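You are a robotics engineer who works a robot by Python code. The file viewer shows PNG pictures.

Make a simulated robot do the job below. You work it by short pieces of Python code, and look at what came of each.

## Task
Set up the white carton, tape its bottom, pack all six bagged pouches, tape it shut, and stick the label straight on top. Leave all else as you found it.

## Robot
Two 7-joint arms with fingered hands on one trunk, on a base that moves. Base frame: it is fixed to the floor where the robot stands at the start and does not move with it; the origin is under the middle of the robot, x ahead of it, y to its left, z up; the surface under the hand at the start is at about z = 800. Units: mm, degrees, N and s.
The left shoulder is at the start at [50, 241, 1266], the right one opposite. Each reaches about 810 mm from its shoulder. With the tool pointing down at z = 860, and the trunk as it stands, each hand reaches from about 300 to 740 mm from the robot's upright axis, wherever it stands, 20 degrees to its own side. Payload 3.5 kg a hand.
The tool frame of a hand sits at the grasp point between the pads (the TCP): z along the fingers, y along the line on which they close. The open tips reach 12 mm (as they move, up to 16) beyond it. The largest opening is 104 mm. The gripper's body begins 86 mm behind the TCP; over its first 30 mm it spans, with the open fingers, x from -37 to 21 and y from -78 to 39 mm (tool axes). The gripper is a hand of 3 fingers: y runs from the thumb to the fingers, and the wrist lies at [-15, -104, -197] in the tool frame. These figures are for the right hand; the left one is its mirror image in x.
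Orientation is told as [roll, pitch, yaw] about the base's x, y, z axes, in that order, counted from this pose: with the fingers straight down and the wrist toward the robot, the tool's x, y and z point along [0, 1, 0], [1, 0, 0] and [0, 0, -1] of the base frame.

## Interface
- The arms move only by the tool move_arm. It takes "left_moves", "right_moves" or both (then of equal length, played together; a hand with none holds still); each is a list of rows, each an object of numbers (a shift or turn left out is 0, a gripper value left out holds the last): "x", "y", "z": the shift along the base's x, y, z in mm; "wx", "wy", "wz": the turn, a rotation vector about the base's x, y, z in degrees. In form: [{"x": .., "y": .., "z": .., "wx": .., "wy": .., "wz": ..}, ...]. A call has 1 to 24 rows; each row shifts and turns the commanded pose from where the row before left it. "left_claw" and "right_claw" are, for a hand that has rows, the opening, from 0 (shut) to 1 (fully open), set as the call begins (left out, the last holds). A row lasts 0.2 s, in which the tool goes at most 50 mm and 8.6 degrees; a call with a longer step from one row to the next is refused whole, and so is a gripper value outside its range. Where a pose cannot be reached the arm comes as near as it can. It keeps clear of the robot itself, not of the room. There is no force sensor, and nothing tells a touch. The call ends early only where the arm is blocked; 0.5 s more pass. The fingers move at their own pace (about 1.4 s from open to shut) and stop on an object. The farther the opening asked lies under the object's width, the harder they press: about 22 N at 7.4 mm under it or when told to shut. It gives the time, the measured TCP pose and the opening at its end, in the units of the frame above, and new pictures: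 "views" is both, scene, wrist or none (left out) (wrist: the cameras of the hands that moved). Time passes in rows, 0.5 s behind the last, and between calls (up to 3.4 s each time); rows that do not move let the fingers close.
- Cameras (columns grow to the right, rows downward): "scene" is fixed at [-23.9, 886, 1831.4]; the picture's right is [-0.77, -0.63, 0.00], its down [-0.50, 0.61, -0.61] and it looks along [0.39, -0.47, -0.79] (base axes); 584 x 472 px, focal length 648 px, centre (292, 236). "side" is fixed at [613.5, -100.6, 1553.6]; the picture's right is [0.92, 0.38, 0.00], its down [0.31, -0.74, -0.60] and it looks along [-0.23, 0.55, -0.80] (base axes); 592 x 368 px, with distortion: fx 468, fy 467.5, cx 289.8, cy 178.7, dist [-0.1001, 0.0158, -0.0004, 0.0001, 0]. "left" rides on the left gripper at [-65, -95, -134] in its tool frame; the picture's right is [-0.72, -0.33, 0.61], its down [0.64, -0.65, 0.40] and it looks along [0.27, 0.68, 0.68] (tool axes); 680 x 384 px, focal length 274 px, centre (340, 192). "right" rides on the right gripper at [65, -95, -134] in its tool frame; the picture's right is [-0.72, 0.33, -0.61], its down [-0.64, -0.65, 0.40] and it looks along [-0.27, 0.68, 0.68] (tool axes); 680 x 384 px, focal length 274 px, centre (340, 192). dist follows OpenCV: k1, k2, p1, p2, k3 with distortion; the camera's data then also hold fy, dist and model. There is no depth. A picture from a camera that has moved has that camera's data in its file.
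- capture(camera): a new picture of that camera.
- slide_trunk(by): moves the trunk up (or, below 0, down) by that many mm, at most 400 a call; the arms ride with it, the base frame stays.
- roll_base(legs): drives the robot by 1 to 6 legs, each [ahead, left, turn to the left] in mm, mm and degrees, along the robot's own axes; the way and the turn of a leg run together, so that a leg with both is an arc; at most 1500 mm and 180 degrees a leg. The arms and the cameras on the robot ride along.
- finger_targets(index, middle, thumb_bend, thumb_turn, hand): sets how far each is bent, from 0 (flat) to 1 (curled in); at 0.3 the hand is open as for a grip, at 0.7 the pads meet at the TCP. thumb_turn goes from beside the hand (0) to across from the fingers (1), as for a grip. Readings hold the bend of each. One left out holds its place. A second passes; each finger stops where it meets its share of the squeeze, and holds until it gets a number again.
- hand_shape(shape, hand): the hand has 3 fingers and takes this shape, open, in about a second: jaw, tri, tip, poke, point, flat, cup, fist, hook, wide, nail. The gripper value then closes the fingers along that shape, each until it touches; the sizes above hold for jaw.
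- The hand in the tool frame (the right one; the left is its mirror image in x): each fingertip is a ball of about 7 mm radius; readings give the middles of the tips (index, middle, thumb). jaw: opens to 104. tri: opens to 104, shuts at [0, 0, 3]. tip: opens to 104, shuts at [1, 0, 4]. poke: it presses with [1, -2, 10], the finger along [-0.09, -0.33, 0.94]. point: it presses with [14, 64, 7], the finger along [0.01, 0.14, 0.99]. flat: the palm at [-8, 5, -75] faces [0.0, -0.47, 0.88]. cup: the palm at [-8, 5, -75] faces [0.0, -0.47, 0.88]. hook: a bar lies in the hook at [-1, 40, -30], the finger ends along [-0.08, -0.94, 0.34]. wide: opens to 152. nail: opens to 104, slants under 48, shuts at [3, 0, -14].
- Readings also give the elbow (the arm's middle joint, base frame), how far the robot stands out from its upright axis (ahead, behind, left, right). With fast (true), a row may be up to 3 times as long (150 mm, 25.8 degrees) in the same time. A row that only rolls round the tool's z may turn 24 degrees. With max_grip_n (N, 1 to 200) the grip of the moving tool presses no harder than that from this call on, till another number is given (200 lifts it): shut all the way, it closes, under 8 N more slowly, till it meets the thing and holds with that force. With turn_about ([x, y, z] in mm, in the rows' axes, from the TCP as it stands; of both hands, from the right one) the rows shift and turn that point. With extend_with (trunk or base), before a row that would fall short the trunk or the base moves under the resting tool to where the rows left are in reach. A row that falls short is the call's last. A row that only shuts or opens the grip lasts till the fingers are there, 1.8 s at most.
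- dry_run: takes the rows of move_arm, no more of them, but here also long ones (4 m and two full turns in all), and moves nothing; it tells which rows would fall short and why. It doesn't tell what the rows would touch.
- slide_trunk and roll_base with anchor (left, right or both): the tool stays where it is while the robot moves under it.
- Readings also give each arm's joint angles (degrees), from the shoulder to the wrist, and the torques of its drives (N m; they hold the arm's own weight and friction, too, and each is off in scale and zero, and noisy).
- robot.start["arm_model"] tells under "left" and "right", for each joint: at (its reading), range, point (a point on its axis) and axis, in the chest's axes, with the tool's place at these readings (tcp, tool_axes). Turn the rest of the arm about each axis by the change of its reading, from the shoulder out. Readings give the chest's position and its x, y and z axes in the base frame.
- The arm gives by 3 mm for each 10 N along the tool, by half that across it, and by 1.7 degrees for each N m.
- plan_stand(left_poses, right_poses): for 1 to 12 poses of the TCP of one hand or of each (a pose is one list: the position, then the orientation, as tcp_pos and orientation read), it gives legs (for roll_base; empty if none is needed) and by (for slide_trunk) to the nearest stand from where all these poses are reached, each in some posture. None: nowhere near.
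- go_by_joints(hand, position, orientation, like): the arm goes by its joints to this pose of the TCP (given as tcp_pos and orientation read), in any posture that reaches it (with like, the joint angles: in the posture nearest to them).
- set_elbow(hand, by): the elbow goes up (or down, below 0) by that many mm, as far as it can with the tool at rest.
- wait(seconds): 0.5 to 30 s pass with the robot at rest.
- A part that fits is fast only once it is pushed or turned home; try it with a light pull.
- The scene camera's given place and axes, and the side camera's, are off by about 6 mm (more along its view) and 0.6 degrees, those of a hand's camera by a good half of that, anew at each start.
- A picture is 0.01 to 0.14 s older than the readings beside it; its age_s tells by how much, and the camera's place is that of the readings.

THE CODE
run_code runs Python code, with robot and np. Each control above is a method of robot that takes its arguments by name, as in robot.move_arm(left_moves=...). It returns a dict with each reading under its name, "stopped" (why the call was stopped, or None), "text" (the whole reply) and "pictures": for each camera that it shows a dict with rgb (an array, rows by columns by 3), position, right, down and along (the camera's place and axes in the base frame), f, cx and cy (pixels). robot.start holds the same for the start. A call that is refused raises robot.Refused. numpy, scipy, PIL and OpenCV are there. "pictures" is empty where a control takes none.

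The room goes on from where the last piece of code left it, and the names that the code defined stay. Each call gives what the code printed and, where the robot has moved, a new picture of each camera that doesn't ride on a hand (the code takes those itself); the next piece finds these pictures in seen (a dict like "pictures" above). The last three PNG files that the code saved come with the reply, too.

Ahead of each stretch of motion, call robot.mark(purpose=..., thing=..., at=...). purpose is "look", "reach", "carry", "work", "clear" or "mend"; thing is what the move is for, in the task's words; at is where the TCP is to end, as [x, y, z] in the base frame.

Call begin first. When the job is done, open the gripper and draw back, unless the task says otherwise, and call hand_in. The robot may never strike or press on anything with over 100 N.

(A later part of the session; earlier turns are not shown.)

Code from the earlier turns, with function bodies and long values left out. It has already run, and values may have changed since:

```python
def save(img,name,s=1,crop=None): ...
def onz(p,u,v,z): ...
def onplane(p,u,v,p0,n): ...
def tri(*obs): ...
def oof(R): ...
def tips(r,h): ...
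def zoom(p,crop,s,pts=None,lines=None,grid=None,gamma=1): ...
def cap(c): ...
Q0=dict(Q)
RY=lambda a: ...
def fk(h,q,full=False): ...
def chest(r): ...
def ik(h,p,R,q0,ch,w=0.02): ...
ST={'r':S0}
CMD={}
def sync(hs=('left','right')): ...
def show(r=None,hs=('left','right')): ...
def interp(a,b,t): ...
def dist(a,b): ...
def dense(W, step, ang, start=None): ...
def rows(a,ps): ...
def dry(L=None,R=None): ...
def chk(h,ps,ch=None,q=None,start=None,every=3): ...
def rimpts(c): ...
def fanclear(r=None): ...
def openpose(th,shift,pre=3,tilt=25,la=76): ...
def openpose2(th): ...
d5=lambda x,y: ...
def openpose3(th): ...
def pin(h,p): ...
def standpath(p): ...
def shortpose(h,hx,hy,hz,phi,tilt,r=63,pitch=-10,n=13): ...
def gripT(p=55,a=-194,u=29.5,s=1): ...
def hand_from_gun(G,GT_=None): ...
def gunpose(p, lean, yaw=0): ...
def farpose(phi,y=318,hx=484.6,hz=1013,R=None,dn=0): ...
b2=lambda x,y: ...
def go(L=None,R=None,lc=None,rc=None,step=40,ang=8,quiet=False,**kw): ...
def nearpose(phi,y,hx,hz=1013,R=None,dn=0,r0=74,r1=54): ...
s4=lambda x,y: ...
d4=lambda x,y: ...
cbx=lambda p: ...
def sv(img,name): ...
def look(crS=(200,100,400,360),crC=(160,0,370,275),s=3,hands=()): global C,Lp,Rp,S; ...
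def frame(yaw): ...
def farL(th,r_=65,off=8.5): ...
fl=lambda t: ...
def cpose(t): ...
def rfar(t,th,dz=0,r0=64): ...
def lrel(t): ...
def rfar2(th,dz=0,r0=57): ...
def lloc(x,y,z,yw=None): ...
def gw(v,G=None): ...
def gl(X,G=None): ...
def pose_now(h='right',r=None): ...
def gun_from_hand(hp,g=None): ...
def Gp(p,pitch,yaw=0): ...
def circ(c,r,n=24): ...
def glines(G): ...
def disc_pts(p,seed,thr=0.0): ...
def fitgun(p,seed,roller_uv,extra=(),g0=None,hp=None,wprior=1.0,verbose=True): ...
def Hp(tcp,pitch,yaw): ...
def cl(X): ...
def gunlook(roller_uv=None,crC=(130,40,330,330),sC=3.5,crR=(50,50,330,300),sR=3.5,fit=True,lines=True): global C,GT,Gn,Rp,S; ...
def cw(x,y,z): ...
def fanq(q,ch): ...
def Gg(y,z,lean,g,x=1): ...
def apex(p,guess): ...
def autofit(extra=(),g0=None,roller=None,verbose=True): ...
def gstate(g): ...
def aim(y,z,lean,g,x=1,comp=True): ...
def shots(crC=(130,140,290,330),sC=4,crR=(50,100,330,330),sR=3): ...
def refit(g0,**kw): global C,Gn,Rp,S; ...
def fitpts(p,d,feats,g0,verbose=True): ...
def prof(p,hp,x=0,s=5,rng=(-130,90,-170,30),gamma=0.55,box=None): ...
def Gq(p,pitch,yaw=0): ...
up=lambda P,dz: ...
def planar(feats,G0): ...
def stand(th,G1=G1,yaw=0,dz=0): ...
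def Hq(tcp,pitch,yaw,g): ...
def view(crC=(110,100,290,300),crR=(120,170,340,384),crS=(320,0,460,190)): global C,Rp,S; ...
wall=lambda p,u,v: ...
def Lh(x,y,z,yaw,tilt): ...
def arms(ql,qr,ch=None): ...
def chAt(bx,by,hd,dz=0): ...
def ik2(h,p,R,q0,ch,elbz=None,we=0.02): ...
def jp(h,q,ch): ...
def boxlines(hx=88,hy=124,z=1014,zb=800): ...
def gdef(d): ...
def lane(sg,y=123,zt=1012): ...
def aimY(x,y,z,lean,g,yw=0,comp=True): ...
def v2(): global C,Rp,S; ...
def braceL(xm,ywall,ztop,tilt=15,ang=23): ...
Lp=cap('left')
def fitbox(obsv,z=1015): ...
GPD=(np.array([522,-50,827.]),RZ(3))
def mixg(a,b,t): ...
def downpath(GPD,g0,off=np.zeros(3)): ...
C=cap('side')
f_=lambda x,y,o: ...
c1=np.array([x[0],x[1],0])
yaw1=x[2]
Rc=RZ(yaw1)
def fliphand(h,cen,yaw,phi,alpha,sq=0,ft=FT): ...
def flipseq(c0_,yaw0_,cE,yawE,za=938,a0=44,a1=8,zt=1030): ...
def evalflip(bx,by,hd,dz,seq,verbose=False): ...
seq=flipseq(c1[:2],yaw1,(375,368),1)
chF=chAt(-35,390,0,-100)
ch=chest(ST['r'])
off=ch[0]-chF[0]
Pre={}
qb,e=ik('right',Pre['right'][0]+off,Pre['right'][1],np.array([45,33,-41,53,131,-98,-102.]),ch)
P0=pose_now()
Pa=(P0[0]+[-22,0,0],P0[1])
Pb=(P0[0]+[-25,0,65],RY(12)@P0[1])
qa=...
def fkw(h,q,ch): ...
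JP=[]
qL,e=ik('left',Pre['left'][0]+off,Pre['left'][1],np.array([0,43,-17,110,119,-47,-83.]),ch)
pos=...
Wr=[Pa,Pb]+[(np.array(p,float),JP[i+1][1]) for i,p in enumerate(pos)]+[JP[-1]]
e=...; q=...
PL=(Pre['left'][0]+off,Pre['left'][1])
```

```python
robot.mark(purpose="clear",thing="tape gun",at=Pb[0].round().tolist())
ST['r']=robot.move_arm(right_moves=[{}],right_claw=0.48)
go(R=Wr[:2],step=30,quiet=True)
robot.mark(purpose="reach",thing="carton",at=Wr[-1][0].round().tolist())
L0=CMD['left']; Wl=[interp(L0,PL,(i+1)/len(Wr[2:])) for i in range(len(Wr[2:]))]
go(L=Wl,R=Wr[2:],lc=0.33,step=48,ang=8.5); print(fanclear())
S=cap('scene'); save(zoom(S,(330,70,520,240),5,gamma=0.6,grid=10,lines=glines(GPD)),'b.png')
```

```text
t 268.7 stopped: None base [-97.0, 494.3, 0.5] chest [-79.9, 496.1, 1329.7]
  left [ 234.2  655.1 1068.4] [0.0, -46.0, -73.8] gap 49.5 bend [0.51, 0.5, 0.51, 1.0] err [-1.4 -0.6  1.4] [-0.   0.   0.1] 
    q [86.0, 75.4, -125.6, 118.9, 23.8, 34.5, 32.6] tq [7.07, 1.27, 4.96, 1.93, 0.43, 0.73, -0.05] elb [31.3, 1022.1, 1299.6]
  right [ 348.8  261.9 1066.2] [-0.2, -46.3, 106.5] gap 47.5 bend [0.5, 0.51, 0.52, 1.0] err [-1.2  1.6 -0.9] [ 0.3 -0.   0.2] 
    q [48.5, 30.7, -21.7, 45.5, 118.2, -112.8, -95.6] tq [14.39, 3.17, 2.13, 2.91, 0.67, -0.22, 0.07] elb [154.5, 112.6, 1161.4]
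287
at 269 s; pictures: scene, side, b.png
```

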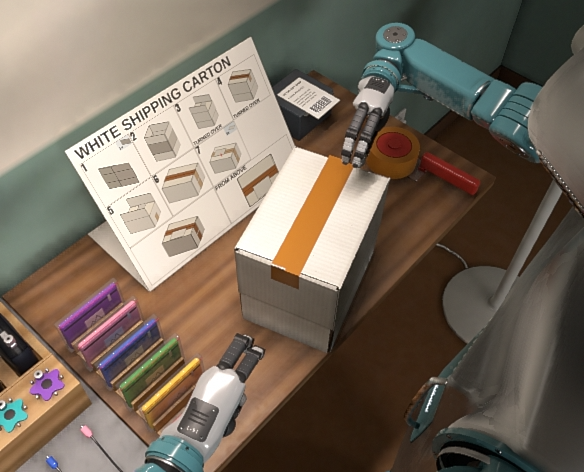

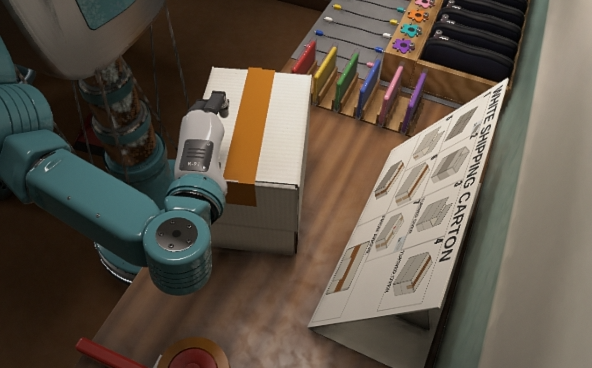

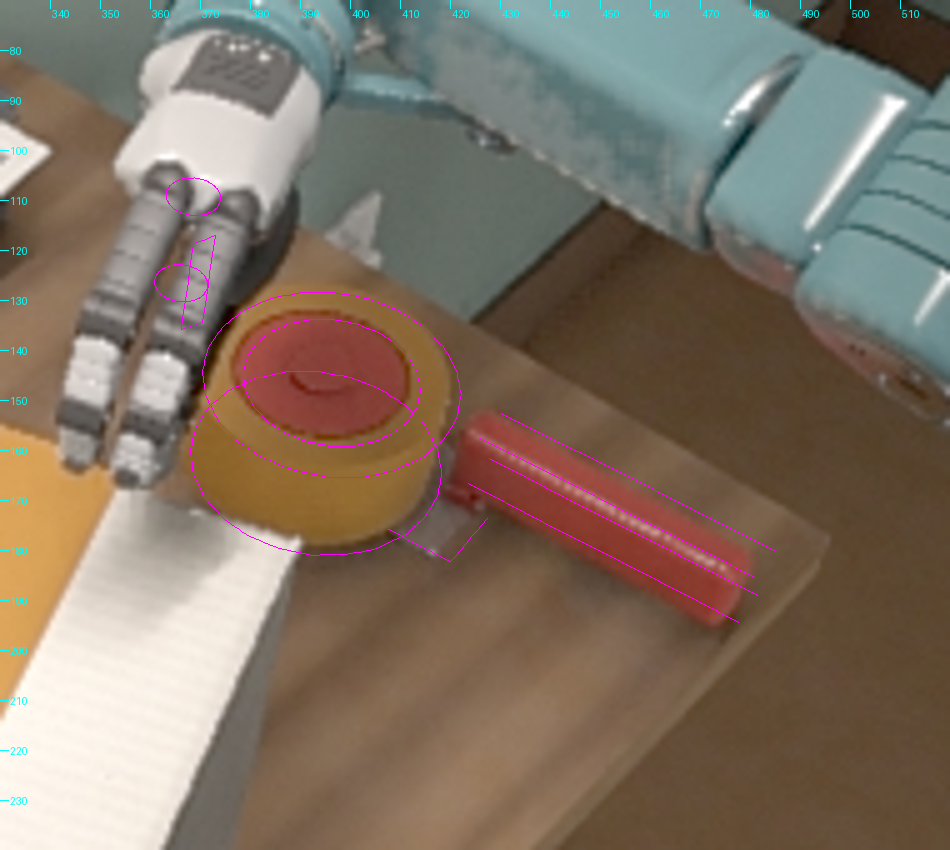

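```python
ch=chest(ST['r']); qa=np.array(ST['r']['left_joint angles'])
for seed in ([-8,48,-5,118,122,-52,-77.],[30,65,-50,119,150,-28,-100]):
    qb,e=ik('left',*PL,np.array(seed),ch,w=0.1); print(qb.round(),e)
    for t in np.linspace(0,1,7):
        q=qa+(qb-qa)*t; P_=fkw('left',q,ch)
        print(round(t,1),P_[0].round(),np.round(oof(P_[1])),'cam',(P_[0]+P_[1]@[-75,-95,-134]).round(),*jp('left',q,ch))
```

```text
[ -8.  48.  -5. 118. 122. -52. -77.] 0.0028352276451379037
0.0 [ 235.  656. 1069.] [  0. -46. -74.] cam [ 117.  791. 1093.] [  32. 1023. 1300.] [ 189.  866. 1130.]
0.2 [ 294.  635. 1064.] [  9. -44. -70.] cam [ 153.  747. 1085.] [  49. 1013. 1274.] [ 208.  830. 1134.]
0.3 [ 324.  621. 1052.] [ 11. -40. -66.] cam [ 173.  716. 1082.] [  54. 1002. 1239.] [ 219.  800. 1137.]
0.5 [ 325.  613. 1038.] [  8. -35. -63.] cam [ 176.  703. 1085.] [  45.  990. 1201.] [ 225.  785. 1140.]
0.7 [ 305.  612. 1032.] [  2. -33. -64.] cam [ 166.  711. 1090.] [  19.  979. 1166.] [ 224.  790. 1141.]
0.8 [ 273.  624. 1042.] [ -2. -37. -67.] cam [ 147.  742. 1094.] [ -21.  968. 1137.] [ 215.  818. 1137.]
1.0 [ 236.  656. 1067.] [ -0. -46. -74.] cam [ 118.  791. 1092.] [ -74.  958. 1122.] [ 191.  866. 1129.]
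[  13.   72.  -42.  118.  162.  -34. -110.] 0.30018548238542697
0.0 [ 235.  656. 1069.] [  0. -46. -74.] cam [ 117.  791. 1093.] [  32. 1023. 1300.] [ 189.  866. 1130.]
0.2 [ 294.  668. 1058.] [  7. -44. -65.] cam [ 145.  768. 1081.] [  32. 1022. 1285.] [ 194.  855. 1129.]
0.3 [ 318.  687. 1031.] [  9. -36. -58.] cam [ 158.  761. 1071.] [  27. 1020. 1269.] [ 196.  848. 1127.]
0.5 [ 309.  696. 1003.] [  7. -29. -56.] cam [ 154.  764. 1066.] [  19. 1019. 1255.] [ 197.  845. 1127.]
0.7 [280. 688. 994.] [  2. -26. -60.] cam [ 140.  771. 1071.] [   8. 1019. 1242.] [ 197.  847. 1127.]
0.8 [ 251.  669. 1015.] [ -2. -32. -67.] cam [ 126.  781. 1081.] [  -6. 1018. 1232.] [ 195.  854. 1128.]
1.0 [ 236.  656. 1067.] [ -0. -46. -74.] cam [ 119.  791. 1092.] [ -23. 1019. 1225.] [ 191.  866. 1129.]
at 269 s; pictures: none, as the robot has not moved
```

```python
robot.mark(purpose="reach",thing="carton",at=Pre['left'][0].round().tolist())
r=robot.go_by_joints(hand='left',position=PL[0].tolist(),orientation=list(map(float,oof(PL[1]))),like=[-8,48,-5,118,122,-52,-77]); ST['r']=r; sync(['left']); show(hs=['left'])
if r['stopped'] is None and r['left_joint angles'][5]<0:
    r=robot.roll_base(legs=[[61,-105,0]]); ST['r']=r; sync(); show(); print(fanclear())
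    print([cl(t).round() for t in tips(r,'right')],[cl(t).round() for t in tips(r,'left')])
```

```text
t 272.6 stopped: None base [-97.0, 494.3, 0.5] chest [-79.9, 496.2, 1329.3]
  left [ 235.2  655.8 1067.4] [-0.1, -45.8, -73.7] gap 49.5 bend [0.51, 0.5, 0.51, 1.0] err [0. 0. 0.] [0. 0. 0.] 
    q [-8.0, 47.2, -4.1, 118.5, 121.3, -52.7, -76.5] tq [3.95, 7.64, 4.71, 4.23, 0.83, 0.23, 0.03] elb [-74.9, 956.0, 1121.2]
t 274.4 stopped: None base [-32.8, 392.1, -0.0] chest [-17.6, 389.9, 1328.7]
  left [ 298.5  550.8 1066.1] [-0.1, -45.9, -74.0] gap 49.5 bend [0.51, 0.5, 0.51, 1.0] err [0. 0. 0.] [0. 0. 0.] 
    q [-8.0, 47.2, -4.1, 118.5, 121.3, -52.6, -76.5] tq [4.4, 6.83, 4.48, 3.95, 0.78, 0.21, -0.02] elb [-10.0, 850.6, 1119.1]
  right [ 411.4  157.2 1066.4] [0.0, -46.2, 106.1] gap 47.5 bend [0.5, 0.51, 0.52, 1.0] err [0. 0. 0.] [0. 0. 0.] 
    q [48.5, 30.7, -21.6, 45.8, 118.2, -112.8, -95.3] tq [13.43, 3.95, 2.54, 3.48, 0.68, 0.01, 0.17] elb [210.8, 8.7, 1161.2]
203
[array([  -9., -179., 1087.]), array([   9., -180., 1086.]), array([  -3., -225., 1041.])] [array([  -7.,  180., 1086.]), array([   9.,  180., 1087.]), array([  -2.,  226., 1041.])]
at 274 s; pictures: scene, side
```

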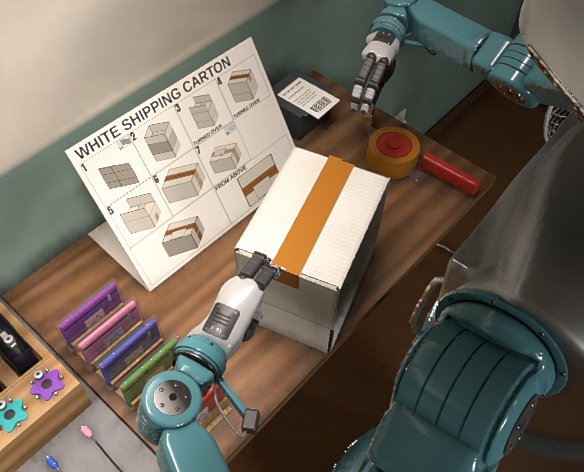

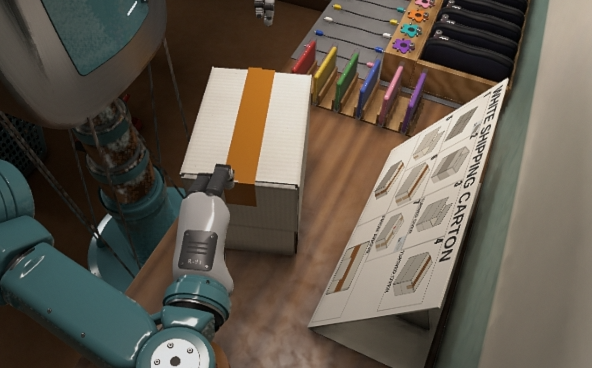

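```python
r=robot.slide_trunk(by=-100); ST['r']=r; sync(); show(); print(fanclear())
print(r['left_fingertips'],r['right_fingertips'])
FT=np.array([2.8,31.5,4.])
def flipW(seq,sq): return {h:[fliphand(h,*s,sq=sq,ft=FT) for s in seq] for h in('left','right')}
W=flipW(seq,5)
print(robot.dry_run(left_moves=rows(CMD['left'],W['left']),right_moves=rows(CMD['right'],W['right']))['text'])
ch=chest(r)
for h in W:
    q=np.array(r[h+'_joint angles'])
    for P_ in dense({h:W[h]},30,8)[h]:
        q,e=ik(h,*P_,q,ch)
        if any(np.allclose(P_[0],w[0]) for w in W[h]): print(h[0],P_[0].round(),q.round(),'%.1f'%e,*jp(h,q,ch),fanq(q,ch)[0] if h=='right' else '','cam',(P_[0]+P_[1]@[75*(1 if h=='right' else -1),-95,-134]).round())
```

```text
t 276.2 stopped: None base [-32.7, 391.9, -0.0] chest [2.2, 389.8, 1229.5]
  left [298.6 549.1 967.8] [0.0, -45.7, -74.2] gap 49.5 bend [0.51, 0.5, 0.51, 1.0] err [0. 0. 0.] [0. 0. 0.] 
    q [-9.5, 34.4, 7.2, 122.4, 110.9, -64.7, -69.9] tq [3.06, 5.54, 3.23, 4.05, 0.82, 0.29, -0.05] elb [-18.3, 804.4, 981.0]
  right [411.8 153.7 966.5] [-0.1, -46.2, 106.1] gap 47.5 bend [0.5, 0.51, 0.52, 1.0] err [0. 0. 0.] [0. 0. 0.] 
    q [44.0, 28.6, -8.3, 56.5, 112.1, -115.2, -88.5] tq [12.4, 3.71, 2.08, 3.47, 0.65, -0.04, 0.02] elb [211.3, 9.3, 1035.3]
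172
[[-5.5, 32.0, 3.8], [11.1, 32.1, 3.6], [0.0, -32.7, 2.5]] [[6.2, 32.4, 4.4], [-11.5, 31.2, 4.1], [-0.1, -32.7, 2.7]]
every row is in reach
left fingertips at the last pose, as now bent (base frame): [[382.0, 493.0, 875.0], [365.0, 493.0, 875.0], [376.0, 503.0, 939.0]]
right fingertips at the last pose, as now bent (base frame): [[385.0, 245.0, 876.0], [368.0, 245.0, 876.0], [380.0, 235.0, 940.0]]
l [313. 497. 918.] [ -5.  26.  -3. 116. 102. -62. -75.] 0.0 [ -5. 763. 956.] [268. 708. 980.]  cam [196. 633. 943.]
l [317. 498. 952.] [ -3.  27.  -2. 118. 104. -63. -70.] 0.0 [  6. 768. 958.] [ 276.  711. 1007.]  cam [203. 637. 971.]
l [322. 500. 985.] [  4.  29.  -3. 114. 110. -67. -50.] 0.0 [ 39. 774. 961.] [ 307.  721. 1020.]  cam [ 224.  648. 1021.]
l [ 323.  501. 1014.] [  7.  28.  -4. 110. 114. -69. -17.] 0.0 [ 54. 771. 961.] [ 325.  725. 1017.]  cam [ 258.  658. 1075.]
l [ 331.  504. 1018.] [  8.  28.  -5. 106. 114. -70.  15.] 0.0 [ 58. 770. 961.] [ 332.  727. 1003.]  cam [ 310.  667. 1093.]
l [346. 504. 998.] [  6.  31.  -7. 107. 108. -66.  50.] 0.0 [ 48. 782. 966.] [321. 727. 994.]  cam [ 359.  666. 1078.]
l [363. 503. 973.] [ 10.  37. -14. 108. 101. -66.  90.] 0.0 [ 64. 808. 986.] [ 329.  721. 1011.]  cam [ 412.  659. 1050.]
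l [375. 502. 931.] [ 18.  39. -22. 101.  99. -71. 107.] 0.0 [ 94. 811. 995.] [ 357.  714. 1000.]  cam [ 448.  652. 1002.]
l [375. 501. 907.] [ 18.  38. -24.  98.  97. -70. 105.] 0.0 [ 94. 808. 993.] [357. 711. 983.]  cam [448. 649. 982.]
r [396. 210. 918.] [ 43.  35. -36.  60. 129. -97. -99.] 0.0 [ 197.   -9. 1036.] [470.   8. 980.] 153 cam [369.  33. 943.]
r [394. 210. 952.] [ 42.  38. -33.  68. 132. -95. -93.] 0.0 [ 188.  -22. 1039.] [ 464.    5. 1007.] 141 cam [363.  33. 971.]
r [380. 210. 985.] [ 38.  39. -27.  74. 134. -92. -68.] 0.0 [ 173.  -28. 1033.] [ 451.    1. 1021.] 135 cam [ 346.   36. 1021.]
r [ 362.  211. 1014.] [ 29.  37. -16.  82. 131. -88. -29.] 0.0 [ 144.  -25. 1011.] [ 423.   -4. 1017.] 138 cam [ 341.   43. 1075.]
r [ 352.  215. 1018.] [ 19.  36.  -8.  90. 126. -82.   7.] 0.0 [104. -23. 992.] [ 383.   -6. 1003.] 142 cam [ 354.   50. 1093.]
r [351. 221. 998.] [  7.  36.  -3. 100. 117. -72.  44.] 0.0 [ 55. -28. 984.] [333.  -2. 994.] 143 cam [ 370.   61. 1078.]
r [367. 228. 973.] [ 10.  42. -10. 102. 109. -71.  83.] 0.0 [  68.  -49. 1003.] [ 341.    9. 1012.] 134 cam [ 422.   74. 1050.]
r [380. 234. 931.] [ 19.  43. -20.  95. 106. -75. 100.] 0.0 [  98.  -50. 1012.] [ 369.   21. 1000.] 130 cam [ 458.   87. 1002.]
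r [380. 235. 907.] [ 19.  43. -23.  93. 104. -74.  98.] 0.0 [  99.  -46. 1009.] [369.  25. 983.] 133 cam [458.  90. 982.]
at 276 s; pictures: scene, side
```

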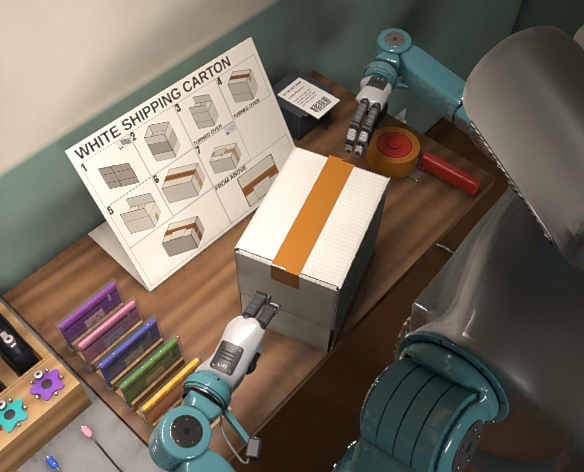

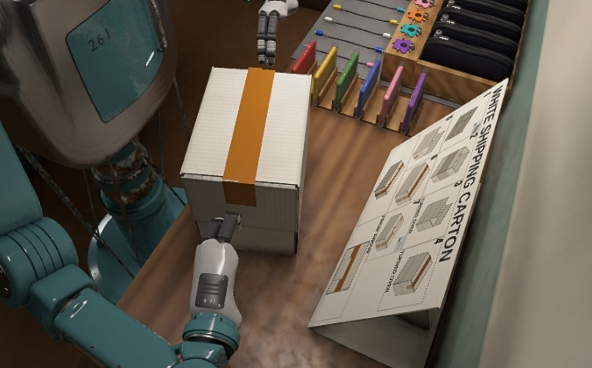

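```python
Wa={h:[(fliphand(h,*seq[0],sq=-14,ft=FT)[0]+[0,0,4],W[h][0][1]),W[h][0]] for h in W}
robot.mark(purpose="reach",thing="carton",at=W['right'][0][0].round().tolist())
go(L=Wa['left'],R=Wa['right'],step=[30,7])
r=ST['r'];print([cl(t).round(1) for t in tips(r,'right')],[cl(t).round(1) for t in tips(r,'left')])
look(crS=(200,100,420,380),hands=('left','right'))
```

```text
t 277.7 stopped: None base [-32.6, 391.9, -0.0] chest [1.9, 389.9, 1229.6]
  left [312.8 503.  922.2] [0.2, -46.9, -73.5] gap 48.1 bend [0.53, 0.54, 0.51, 1.0] err [-0.1  5.6  4.1] [-0.8 -0.4  0.5] 
    q [-6.3, 27.4, -2.8, 116.1, 104.0, -61.2, -75.7] tq [3.19, 1.31, -0.98, 4.51, 0.14, 0.19, -0.06] elb [-8.0, 767.1, 958.5]
  right [396.9 207.6 921.9] [-0.4, -47.0, 105.7] gap 46.7 bend [0.52, 0.55, 0.51, 1.0] err [ 0.8 -2.1  3.8] [ 1.   0.  -0.7] 
    q [38.5, 29.3, -19.9, 61.3, 118.2, -103.5, -94.0] tq [8.58, -2.09, -0.66, 4.63, 0.26, 0.13, 0.05] elb [189.8, 10.0, 1014.0]
[array([  -8.4, -128.7,  941.4]), array([   8.4, -130.4,  940.3]), array([  -2.7, -172.3,  896.1])] [array([ -7.7, 131.3, 941.6]), array([ 10.1, 134.7, 940.5]), array([ -1.5, 175.7, 896.6])]
at 278 s; pictures: scene, side, a.png, b.png, c.png
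```

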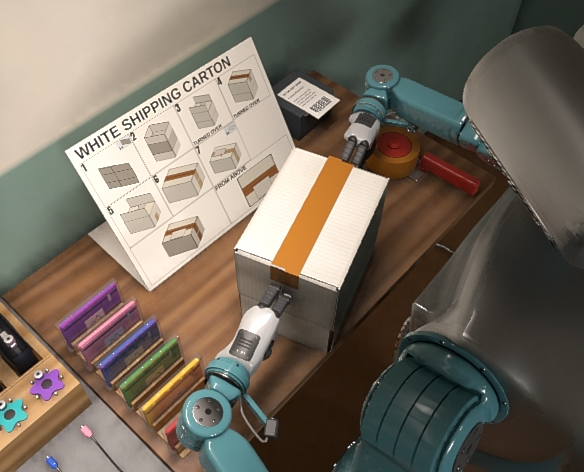

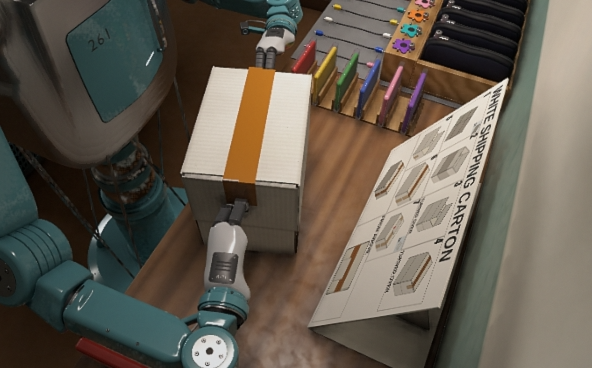

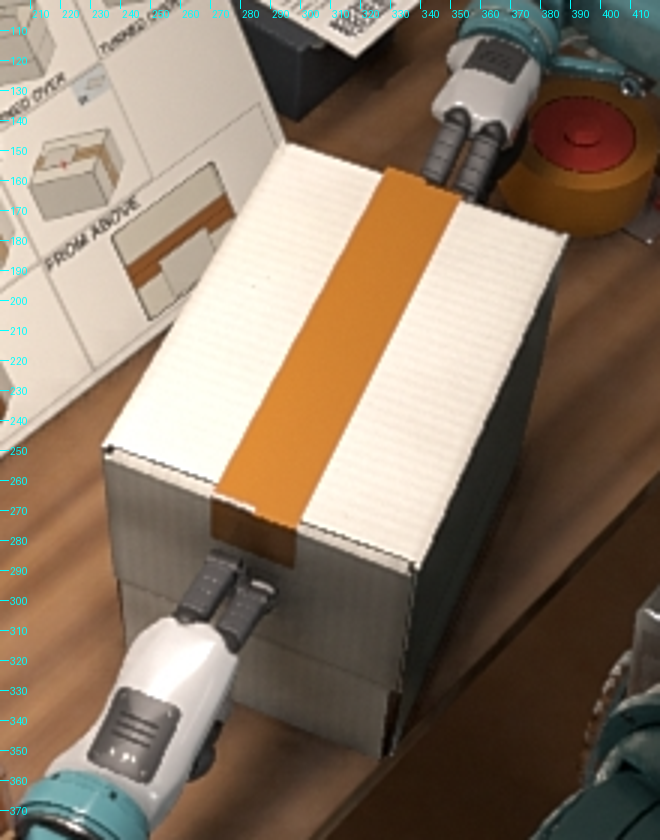

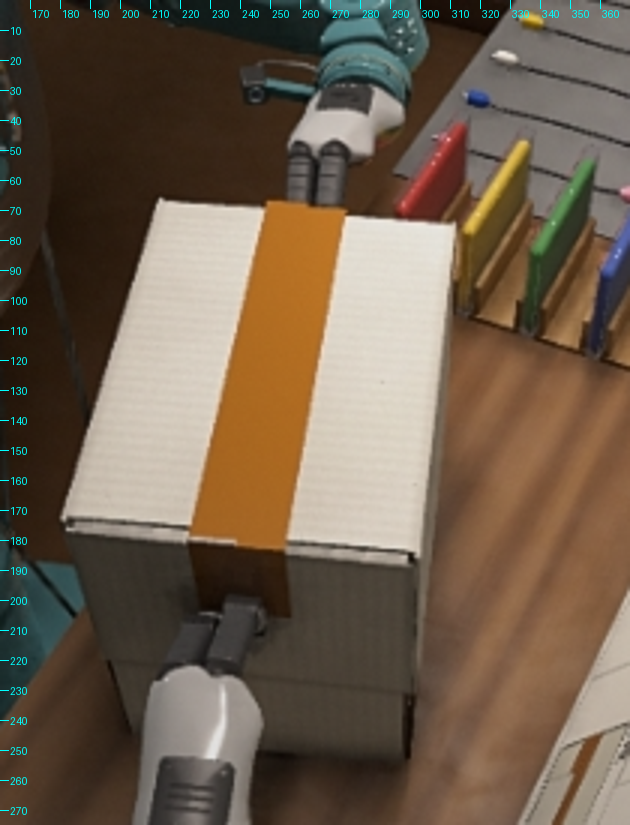

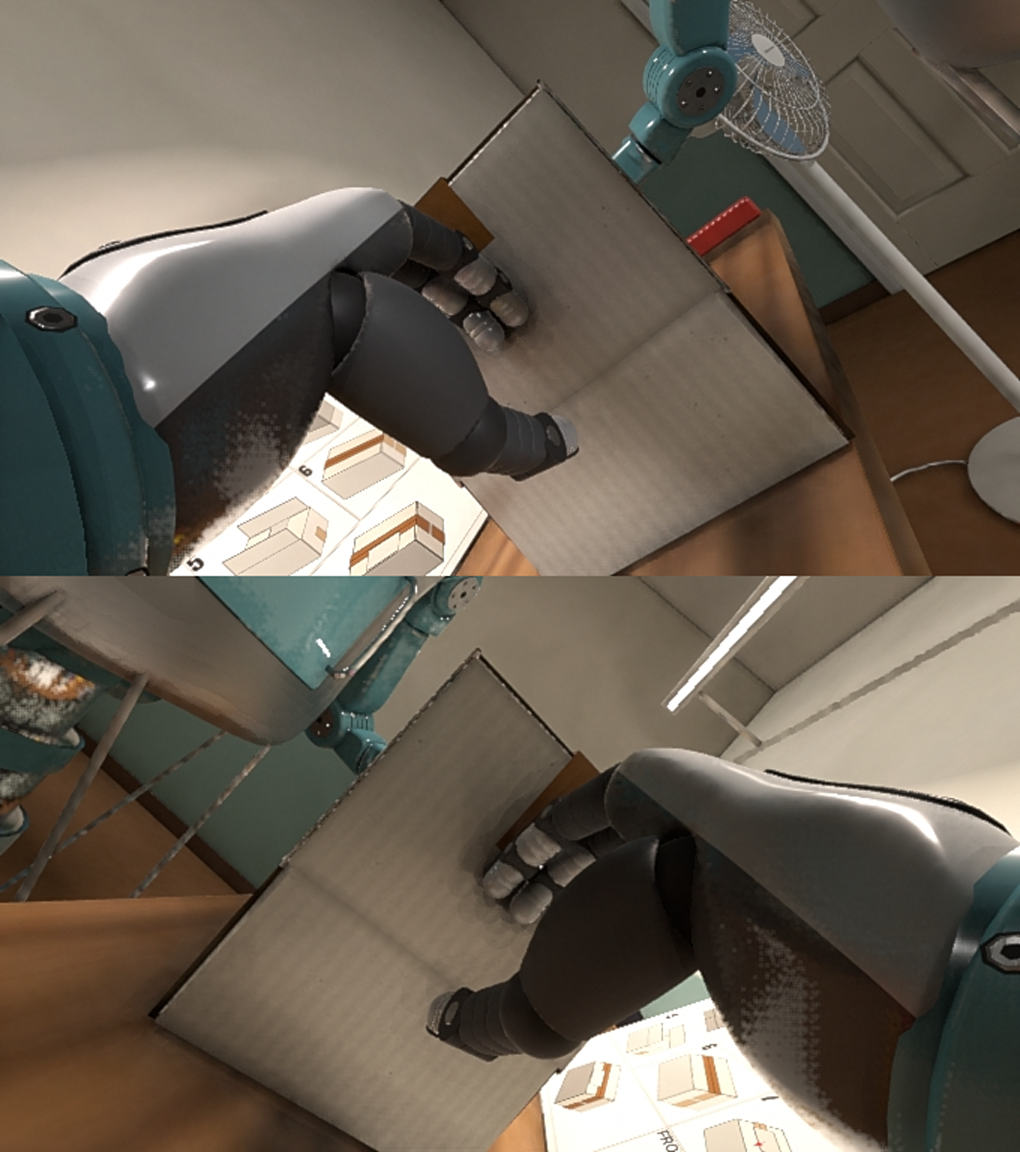

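```python
from scipy.interpolate import PchipInterpolator
SA=np.array([s[0]+list(s[1:]) for s in seq],float)
dd=np.r_[0,np.cumsum([max(np.linalg.norm(b[:3]-a[:3])/22,abs(b[4]-a[4])/7.3) for a,b in zip(SA[:-1],SA[1:])])]
PI=PchipInterpolator(dd,SA); N=int(np.ceil(dd[-1])); print(dd,N)
def fs(u): v=PI(u); return (v[:3],v[3],v[4],v[5])
us=np.linspace(0,dd[-1],N+1)[1:]
WF={h:[fliphand(h,*fs(u),sq=4.5,ft=FT) for u in us] for h in('left','right')}
print(max(dist(a,b)[1] for h in WF for a,b in zip(WF[h][:-1],WF[h][1:])))
k=int(np.argmin([abs(fs(u)[2]-50) for u in us]))+1
robot.mark(purpose="carry",thing="carton",at=WF['right'][-1][0].round().tolist())
go(L=WF['left'][:k],R=WF['right'][:k],step=50,ang=8.6); print(fs(us[k-1]),fanclear())
look(crS=(180,60,440,380),crC=(130,0,370,275),hands=('left','right'))
```

```text
[ 0.   1.6  4.3  9.1 13.9 18.7 23.5 26.2 27.4] 28
9.485610904978634
t 280.4 stopped: None base [-32.6, 391.9, -0.0] chest [3.8, 389.8, 1228.7]
  left [ 325.9  507.5 1011.8] [-66.5, -29.9, -32.8] gap 50.4 bend [0.51, 0.49, 0.51, 1.0] err [ 3.   5.8 -1.1] [-0.3 -0.   0.8] 
    q [7.0, 34.3, -7.3, 109.9, 119.9, -63.2, -23.3] tq [6.36, 2.1, -0.23, 7.11, 0.56, 0.48, -0.05] elb [54.7, 799.4, 972.8]
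  right [ 366.2  205.8 1012.5] [66.4, -29.5, 48.4] gap 48.6 bend [0.51, 0.51, 0.52, 1.0] err [ 2.9 -4.9 -0.4] [-0.1  0.3 -1. ] 
    q [30.0, 40.2, -20.5, 81.3, 135.0, -85.7, -33.6] tq [9.51, -0.27, 0.22, 7.28, 0.83, 0.22, 0.04] elb [147.7, -37.1, 1019.8]
(array([ 363.3,  359. , 1024.9]), np.float64(7.8972159275199365), np.float64(52.638814576149), np.float64(35.233791879173)) 127
at 281 s; pictures: scene, side, a.png, b.png, c.png
```

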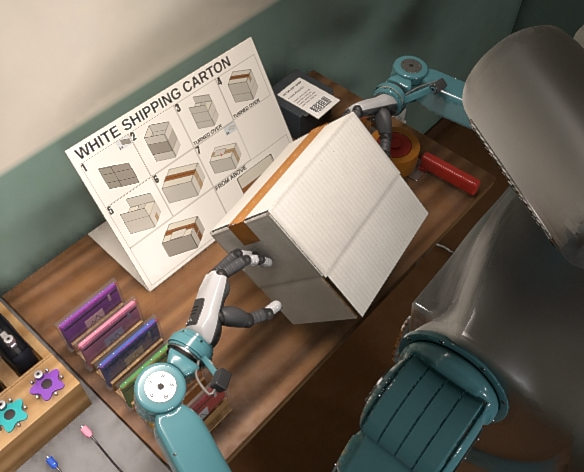

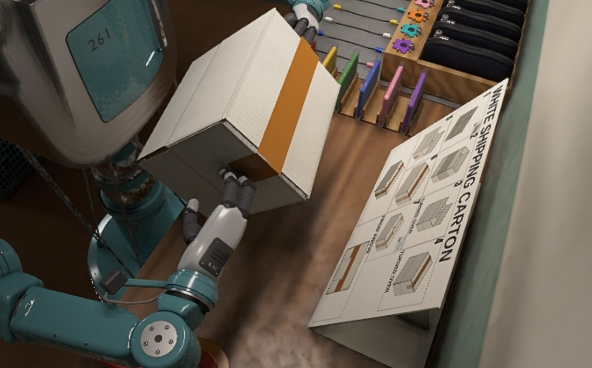

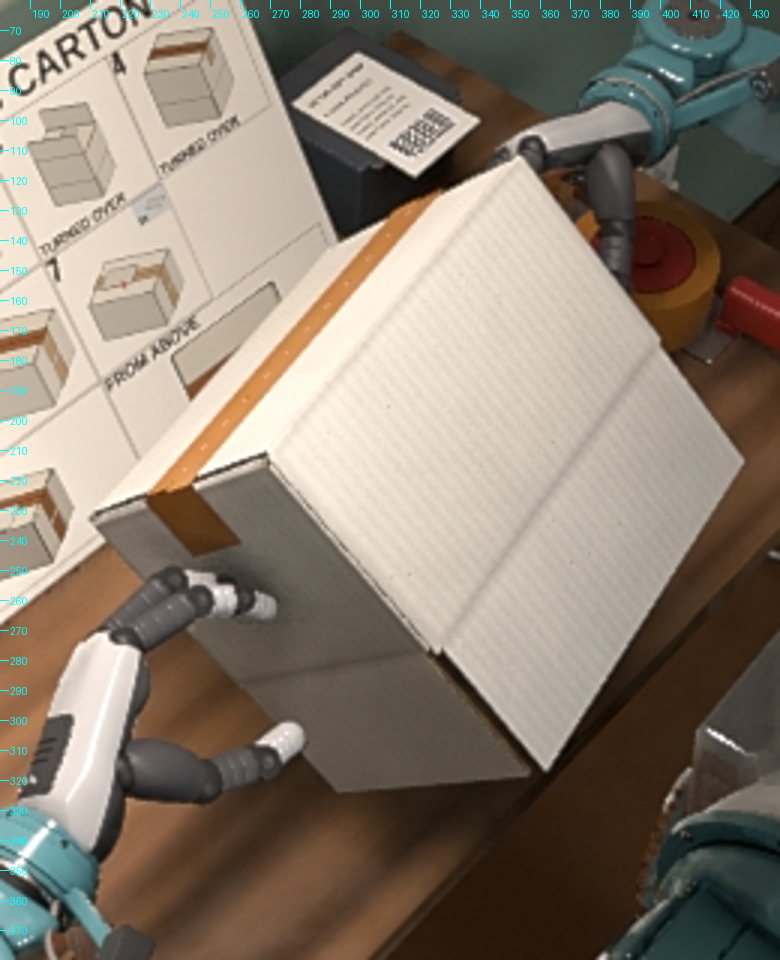

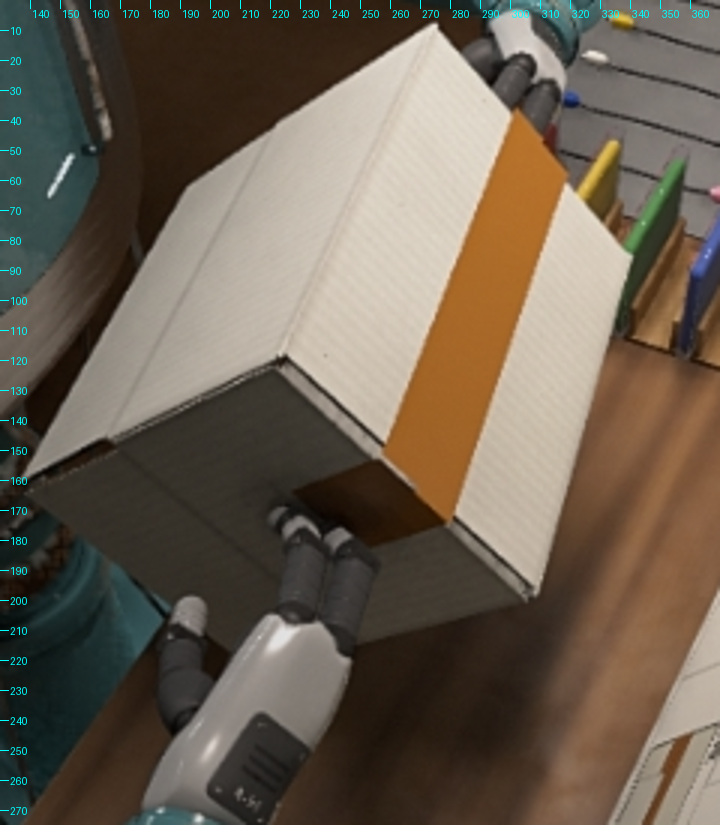

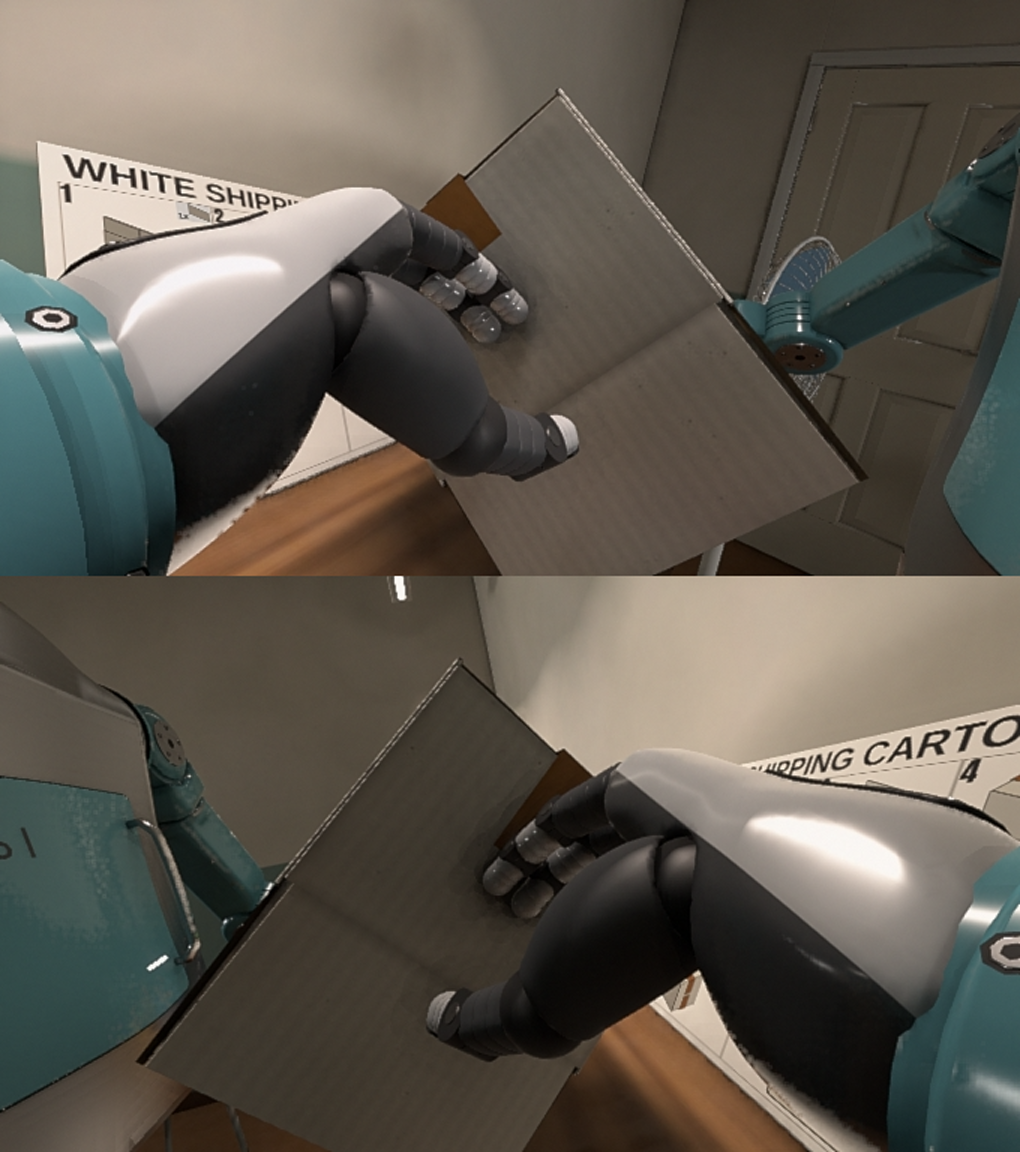

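```python
go(L=WF['left'][k:-1],R=WF['right'][k:-1],step=50,ang=8.6); print(fs(us[-2]),fanclear())
r=ST['r'];print(tips(r,'right').round(1),tips(r,'left').round(1))
look(crS=(180,100,440,380),crC=(130,0,370,275),hands=('left','right'))
```

```text
t 285.1 stopped: None base [-32.6, 391.9, -0.0] chest [3.8, 389.8, 1228.5]
  left [376.6 508.  924.9] [179.5, 81.5, -88.9] gap 50.4 bend [0.5, 0.5, 0.5, 1.0] err [ 1.2  5.2 -3.4] [1.2 0.1 0.6] 
    q [29.6, 52.7, -45.1, 100.9, 113.6, -54.5, 101.9] tq [8.91, 0.12, 3.95, 6.93, 1.64, 0.22, -0.23] elb [118.8, 854.6, 1052.2]
  right [381.4 229.  926.2] [179.7, 81.2, 89.9] gap 51.1 bend [0.49, 0.51, 0.52, 1.0] err [ 1.2 -4.3 -2.1] [-0.9 -0.1 -0.8] 
    q [37.1, 59.7, -55.1, 96.0, 127.3, -55.4, 90.0] tq [9.58, 0.54, 3.7, 6.33, 1.57, -0.22, -0.21] elb [130.7, -98.8, 1088.2]
(array([375. , 368. , 897.9]), np.float64(1.0), np.float64(180.0), np.float64(9.699905154477959)) 91
[[387.2 237.6 893.3]
 [371.1 237.  893.8]
 [381.3 226.7 958.9]] [[383.2 499.4 893.8]
 [365.8 498.8 892.8]
 [376.6 510.4 957.6]]
at 285 s; pictures: scene, side, a.png, b.png, c.png
```

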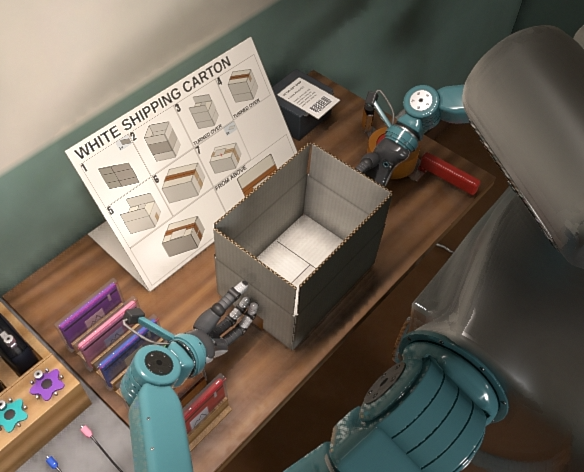

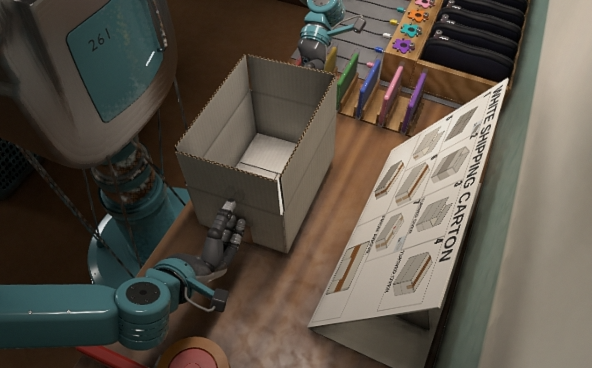

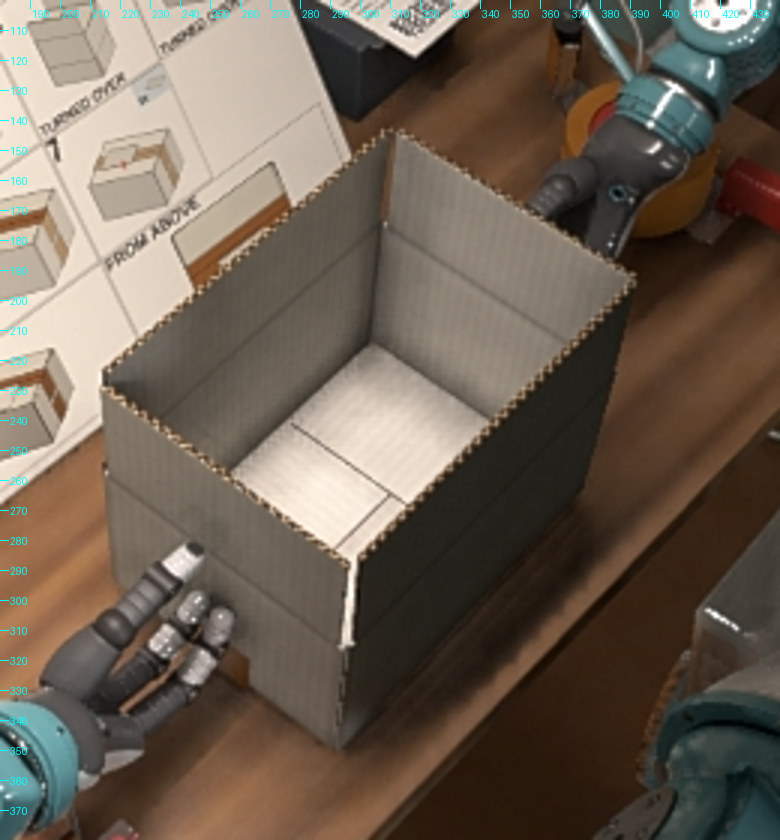

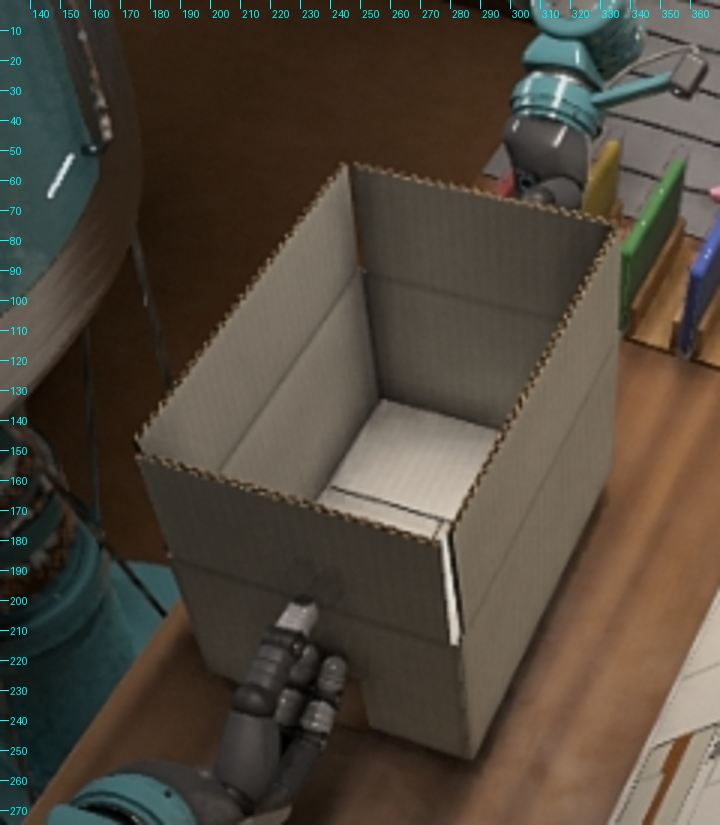

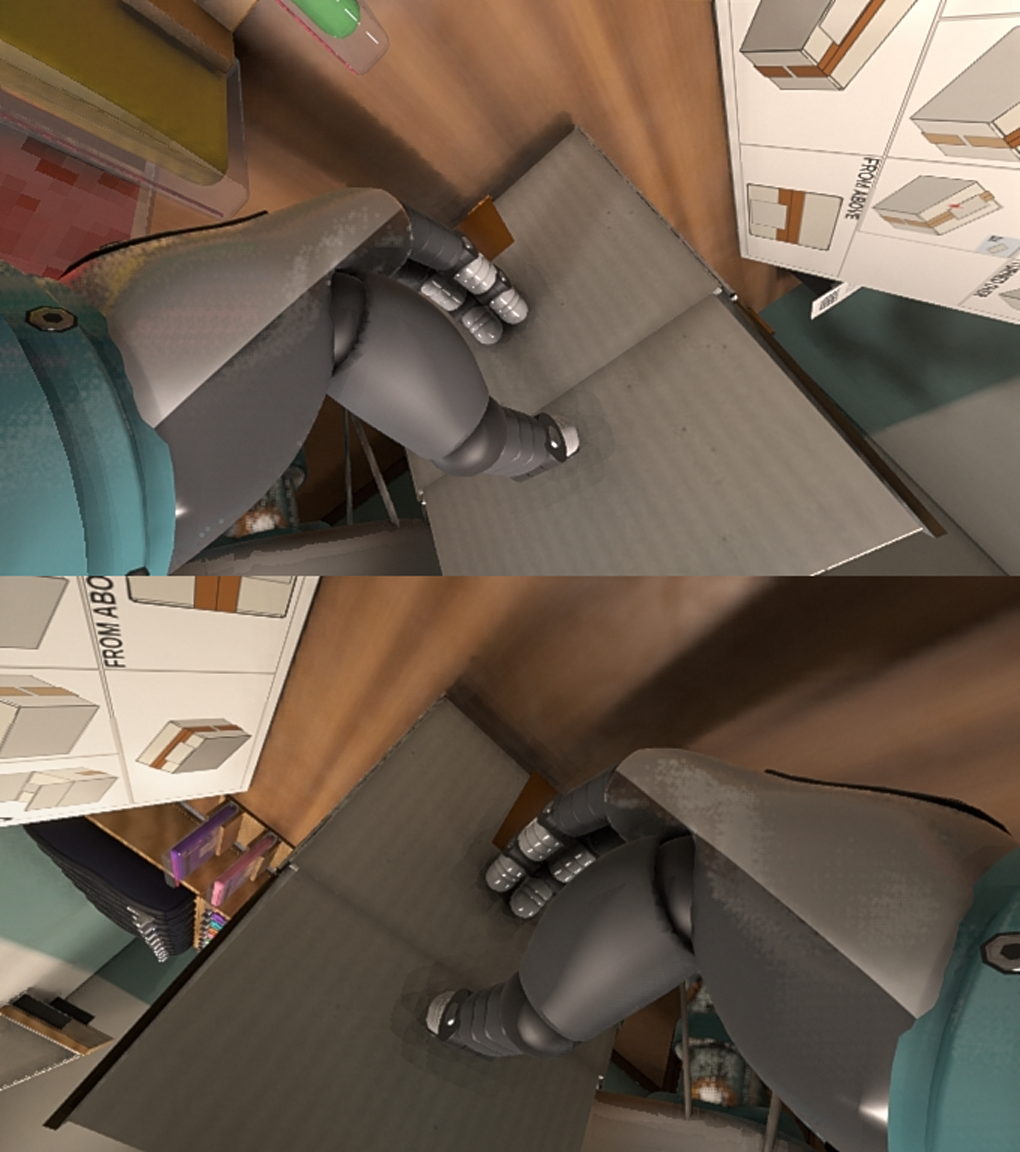

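```python
hp=pose_now('left')
for xt in (-15,0):
    print([((onplane(Lp,u/1.5,v/1.5,hp[0]+hp[1]@[xt,0,0],hp[1][:,0])-hp[0])@hp[1]).round().tolist() for u,v in ((395,200),(350,188),(265,212),(170,232),(65,272))])
    print([(onplane(Lp,u/1.5,v/1.5,hp[0]+hp[1]@[xt,0,0],hp[1][:,0])).round().tolist() for u,v in ((395,200),(350,188),(265,212),(170,232),(65,272))])
# bag corners
for (u,v),x in (((245,195),376),((385,50),426)):
    print(onplane(Lp,u/1.5,v/1.5,[x,0,0],[1,0,0]).round(),onz(Lp,u/1.5,v/1.5,897).round())
save(zoom(Lp,(0,0,300,200),4,gamma=0.7,grid=20),'a.png')
save(zoom(Q0['scene'],(40,270,240,460),5,gamma=0.7,grid=20),'b.png'); save(zoom(Q0['side'],(280,30,440,150),7,gamma=0.7,grid=20),'c.png')
for uv in ((294,350),(374,263),(218,295)): print(onz(S,*uv,818).round(1))
for uv in ((287,253),(198.5,224)): print(onz(C,*uv,818).round(1))
print(tri((S,374.3,263),(C,198.5,224)), tri((S,391.5,193),(C,175.5,148)))
```

```text
[[-15.0, 47.0, -73.0], [-15.0, 32.0, -93.0], [-15.0, -6.0, -116.0], [-15.0, -26.0, -130.0], [-15.0, -41.0, -137.0]]
[[390.0, 574.0, 868.0], [389.0, 596.0, 879.0], [388.0, 624.0, 914.0], [388.0, 640.0, 931.0], [388.0, 650.0, 946.0]]
[[0.0, 88.0, -54.0], [0.0, 69.0, -80.0], [-0.0, 20.0, -110.0], [0.0, -6.0, -127.0], [-0.0, -26.0, -137.0]]
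[[375.0, 549.0, 830.0], [375.0, 577.0, 844.0], [374.0, 614.0, 889.0], [373.0, 635.0, 912.0], [373.0, 648.0, 930.0]]
[376. 621. 889.] [380. 623. 897.]
[426. 608. 864.] [429. 620. 897.]
[289.4 488.7 818. ]
[288.6 252.7 818. ]
[465.1 492.5 818. ]
[462.1 251.2 818. ]
[289.  244.2 818. ]
(array([288.3, 247.7, 812.6]), array([1.9, 1.9])) (array([ 283.1,  250.7, 1024. ]), array([0.4, 0.4]))
at 285 s; pictures: a.png, b.png, c.png
```

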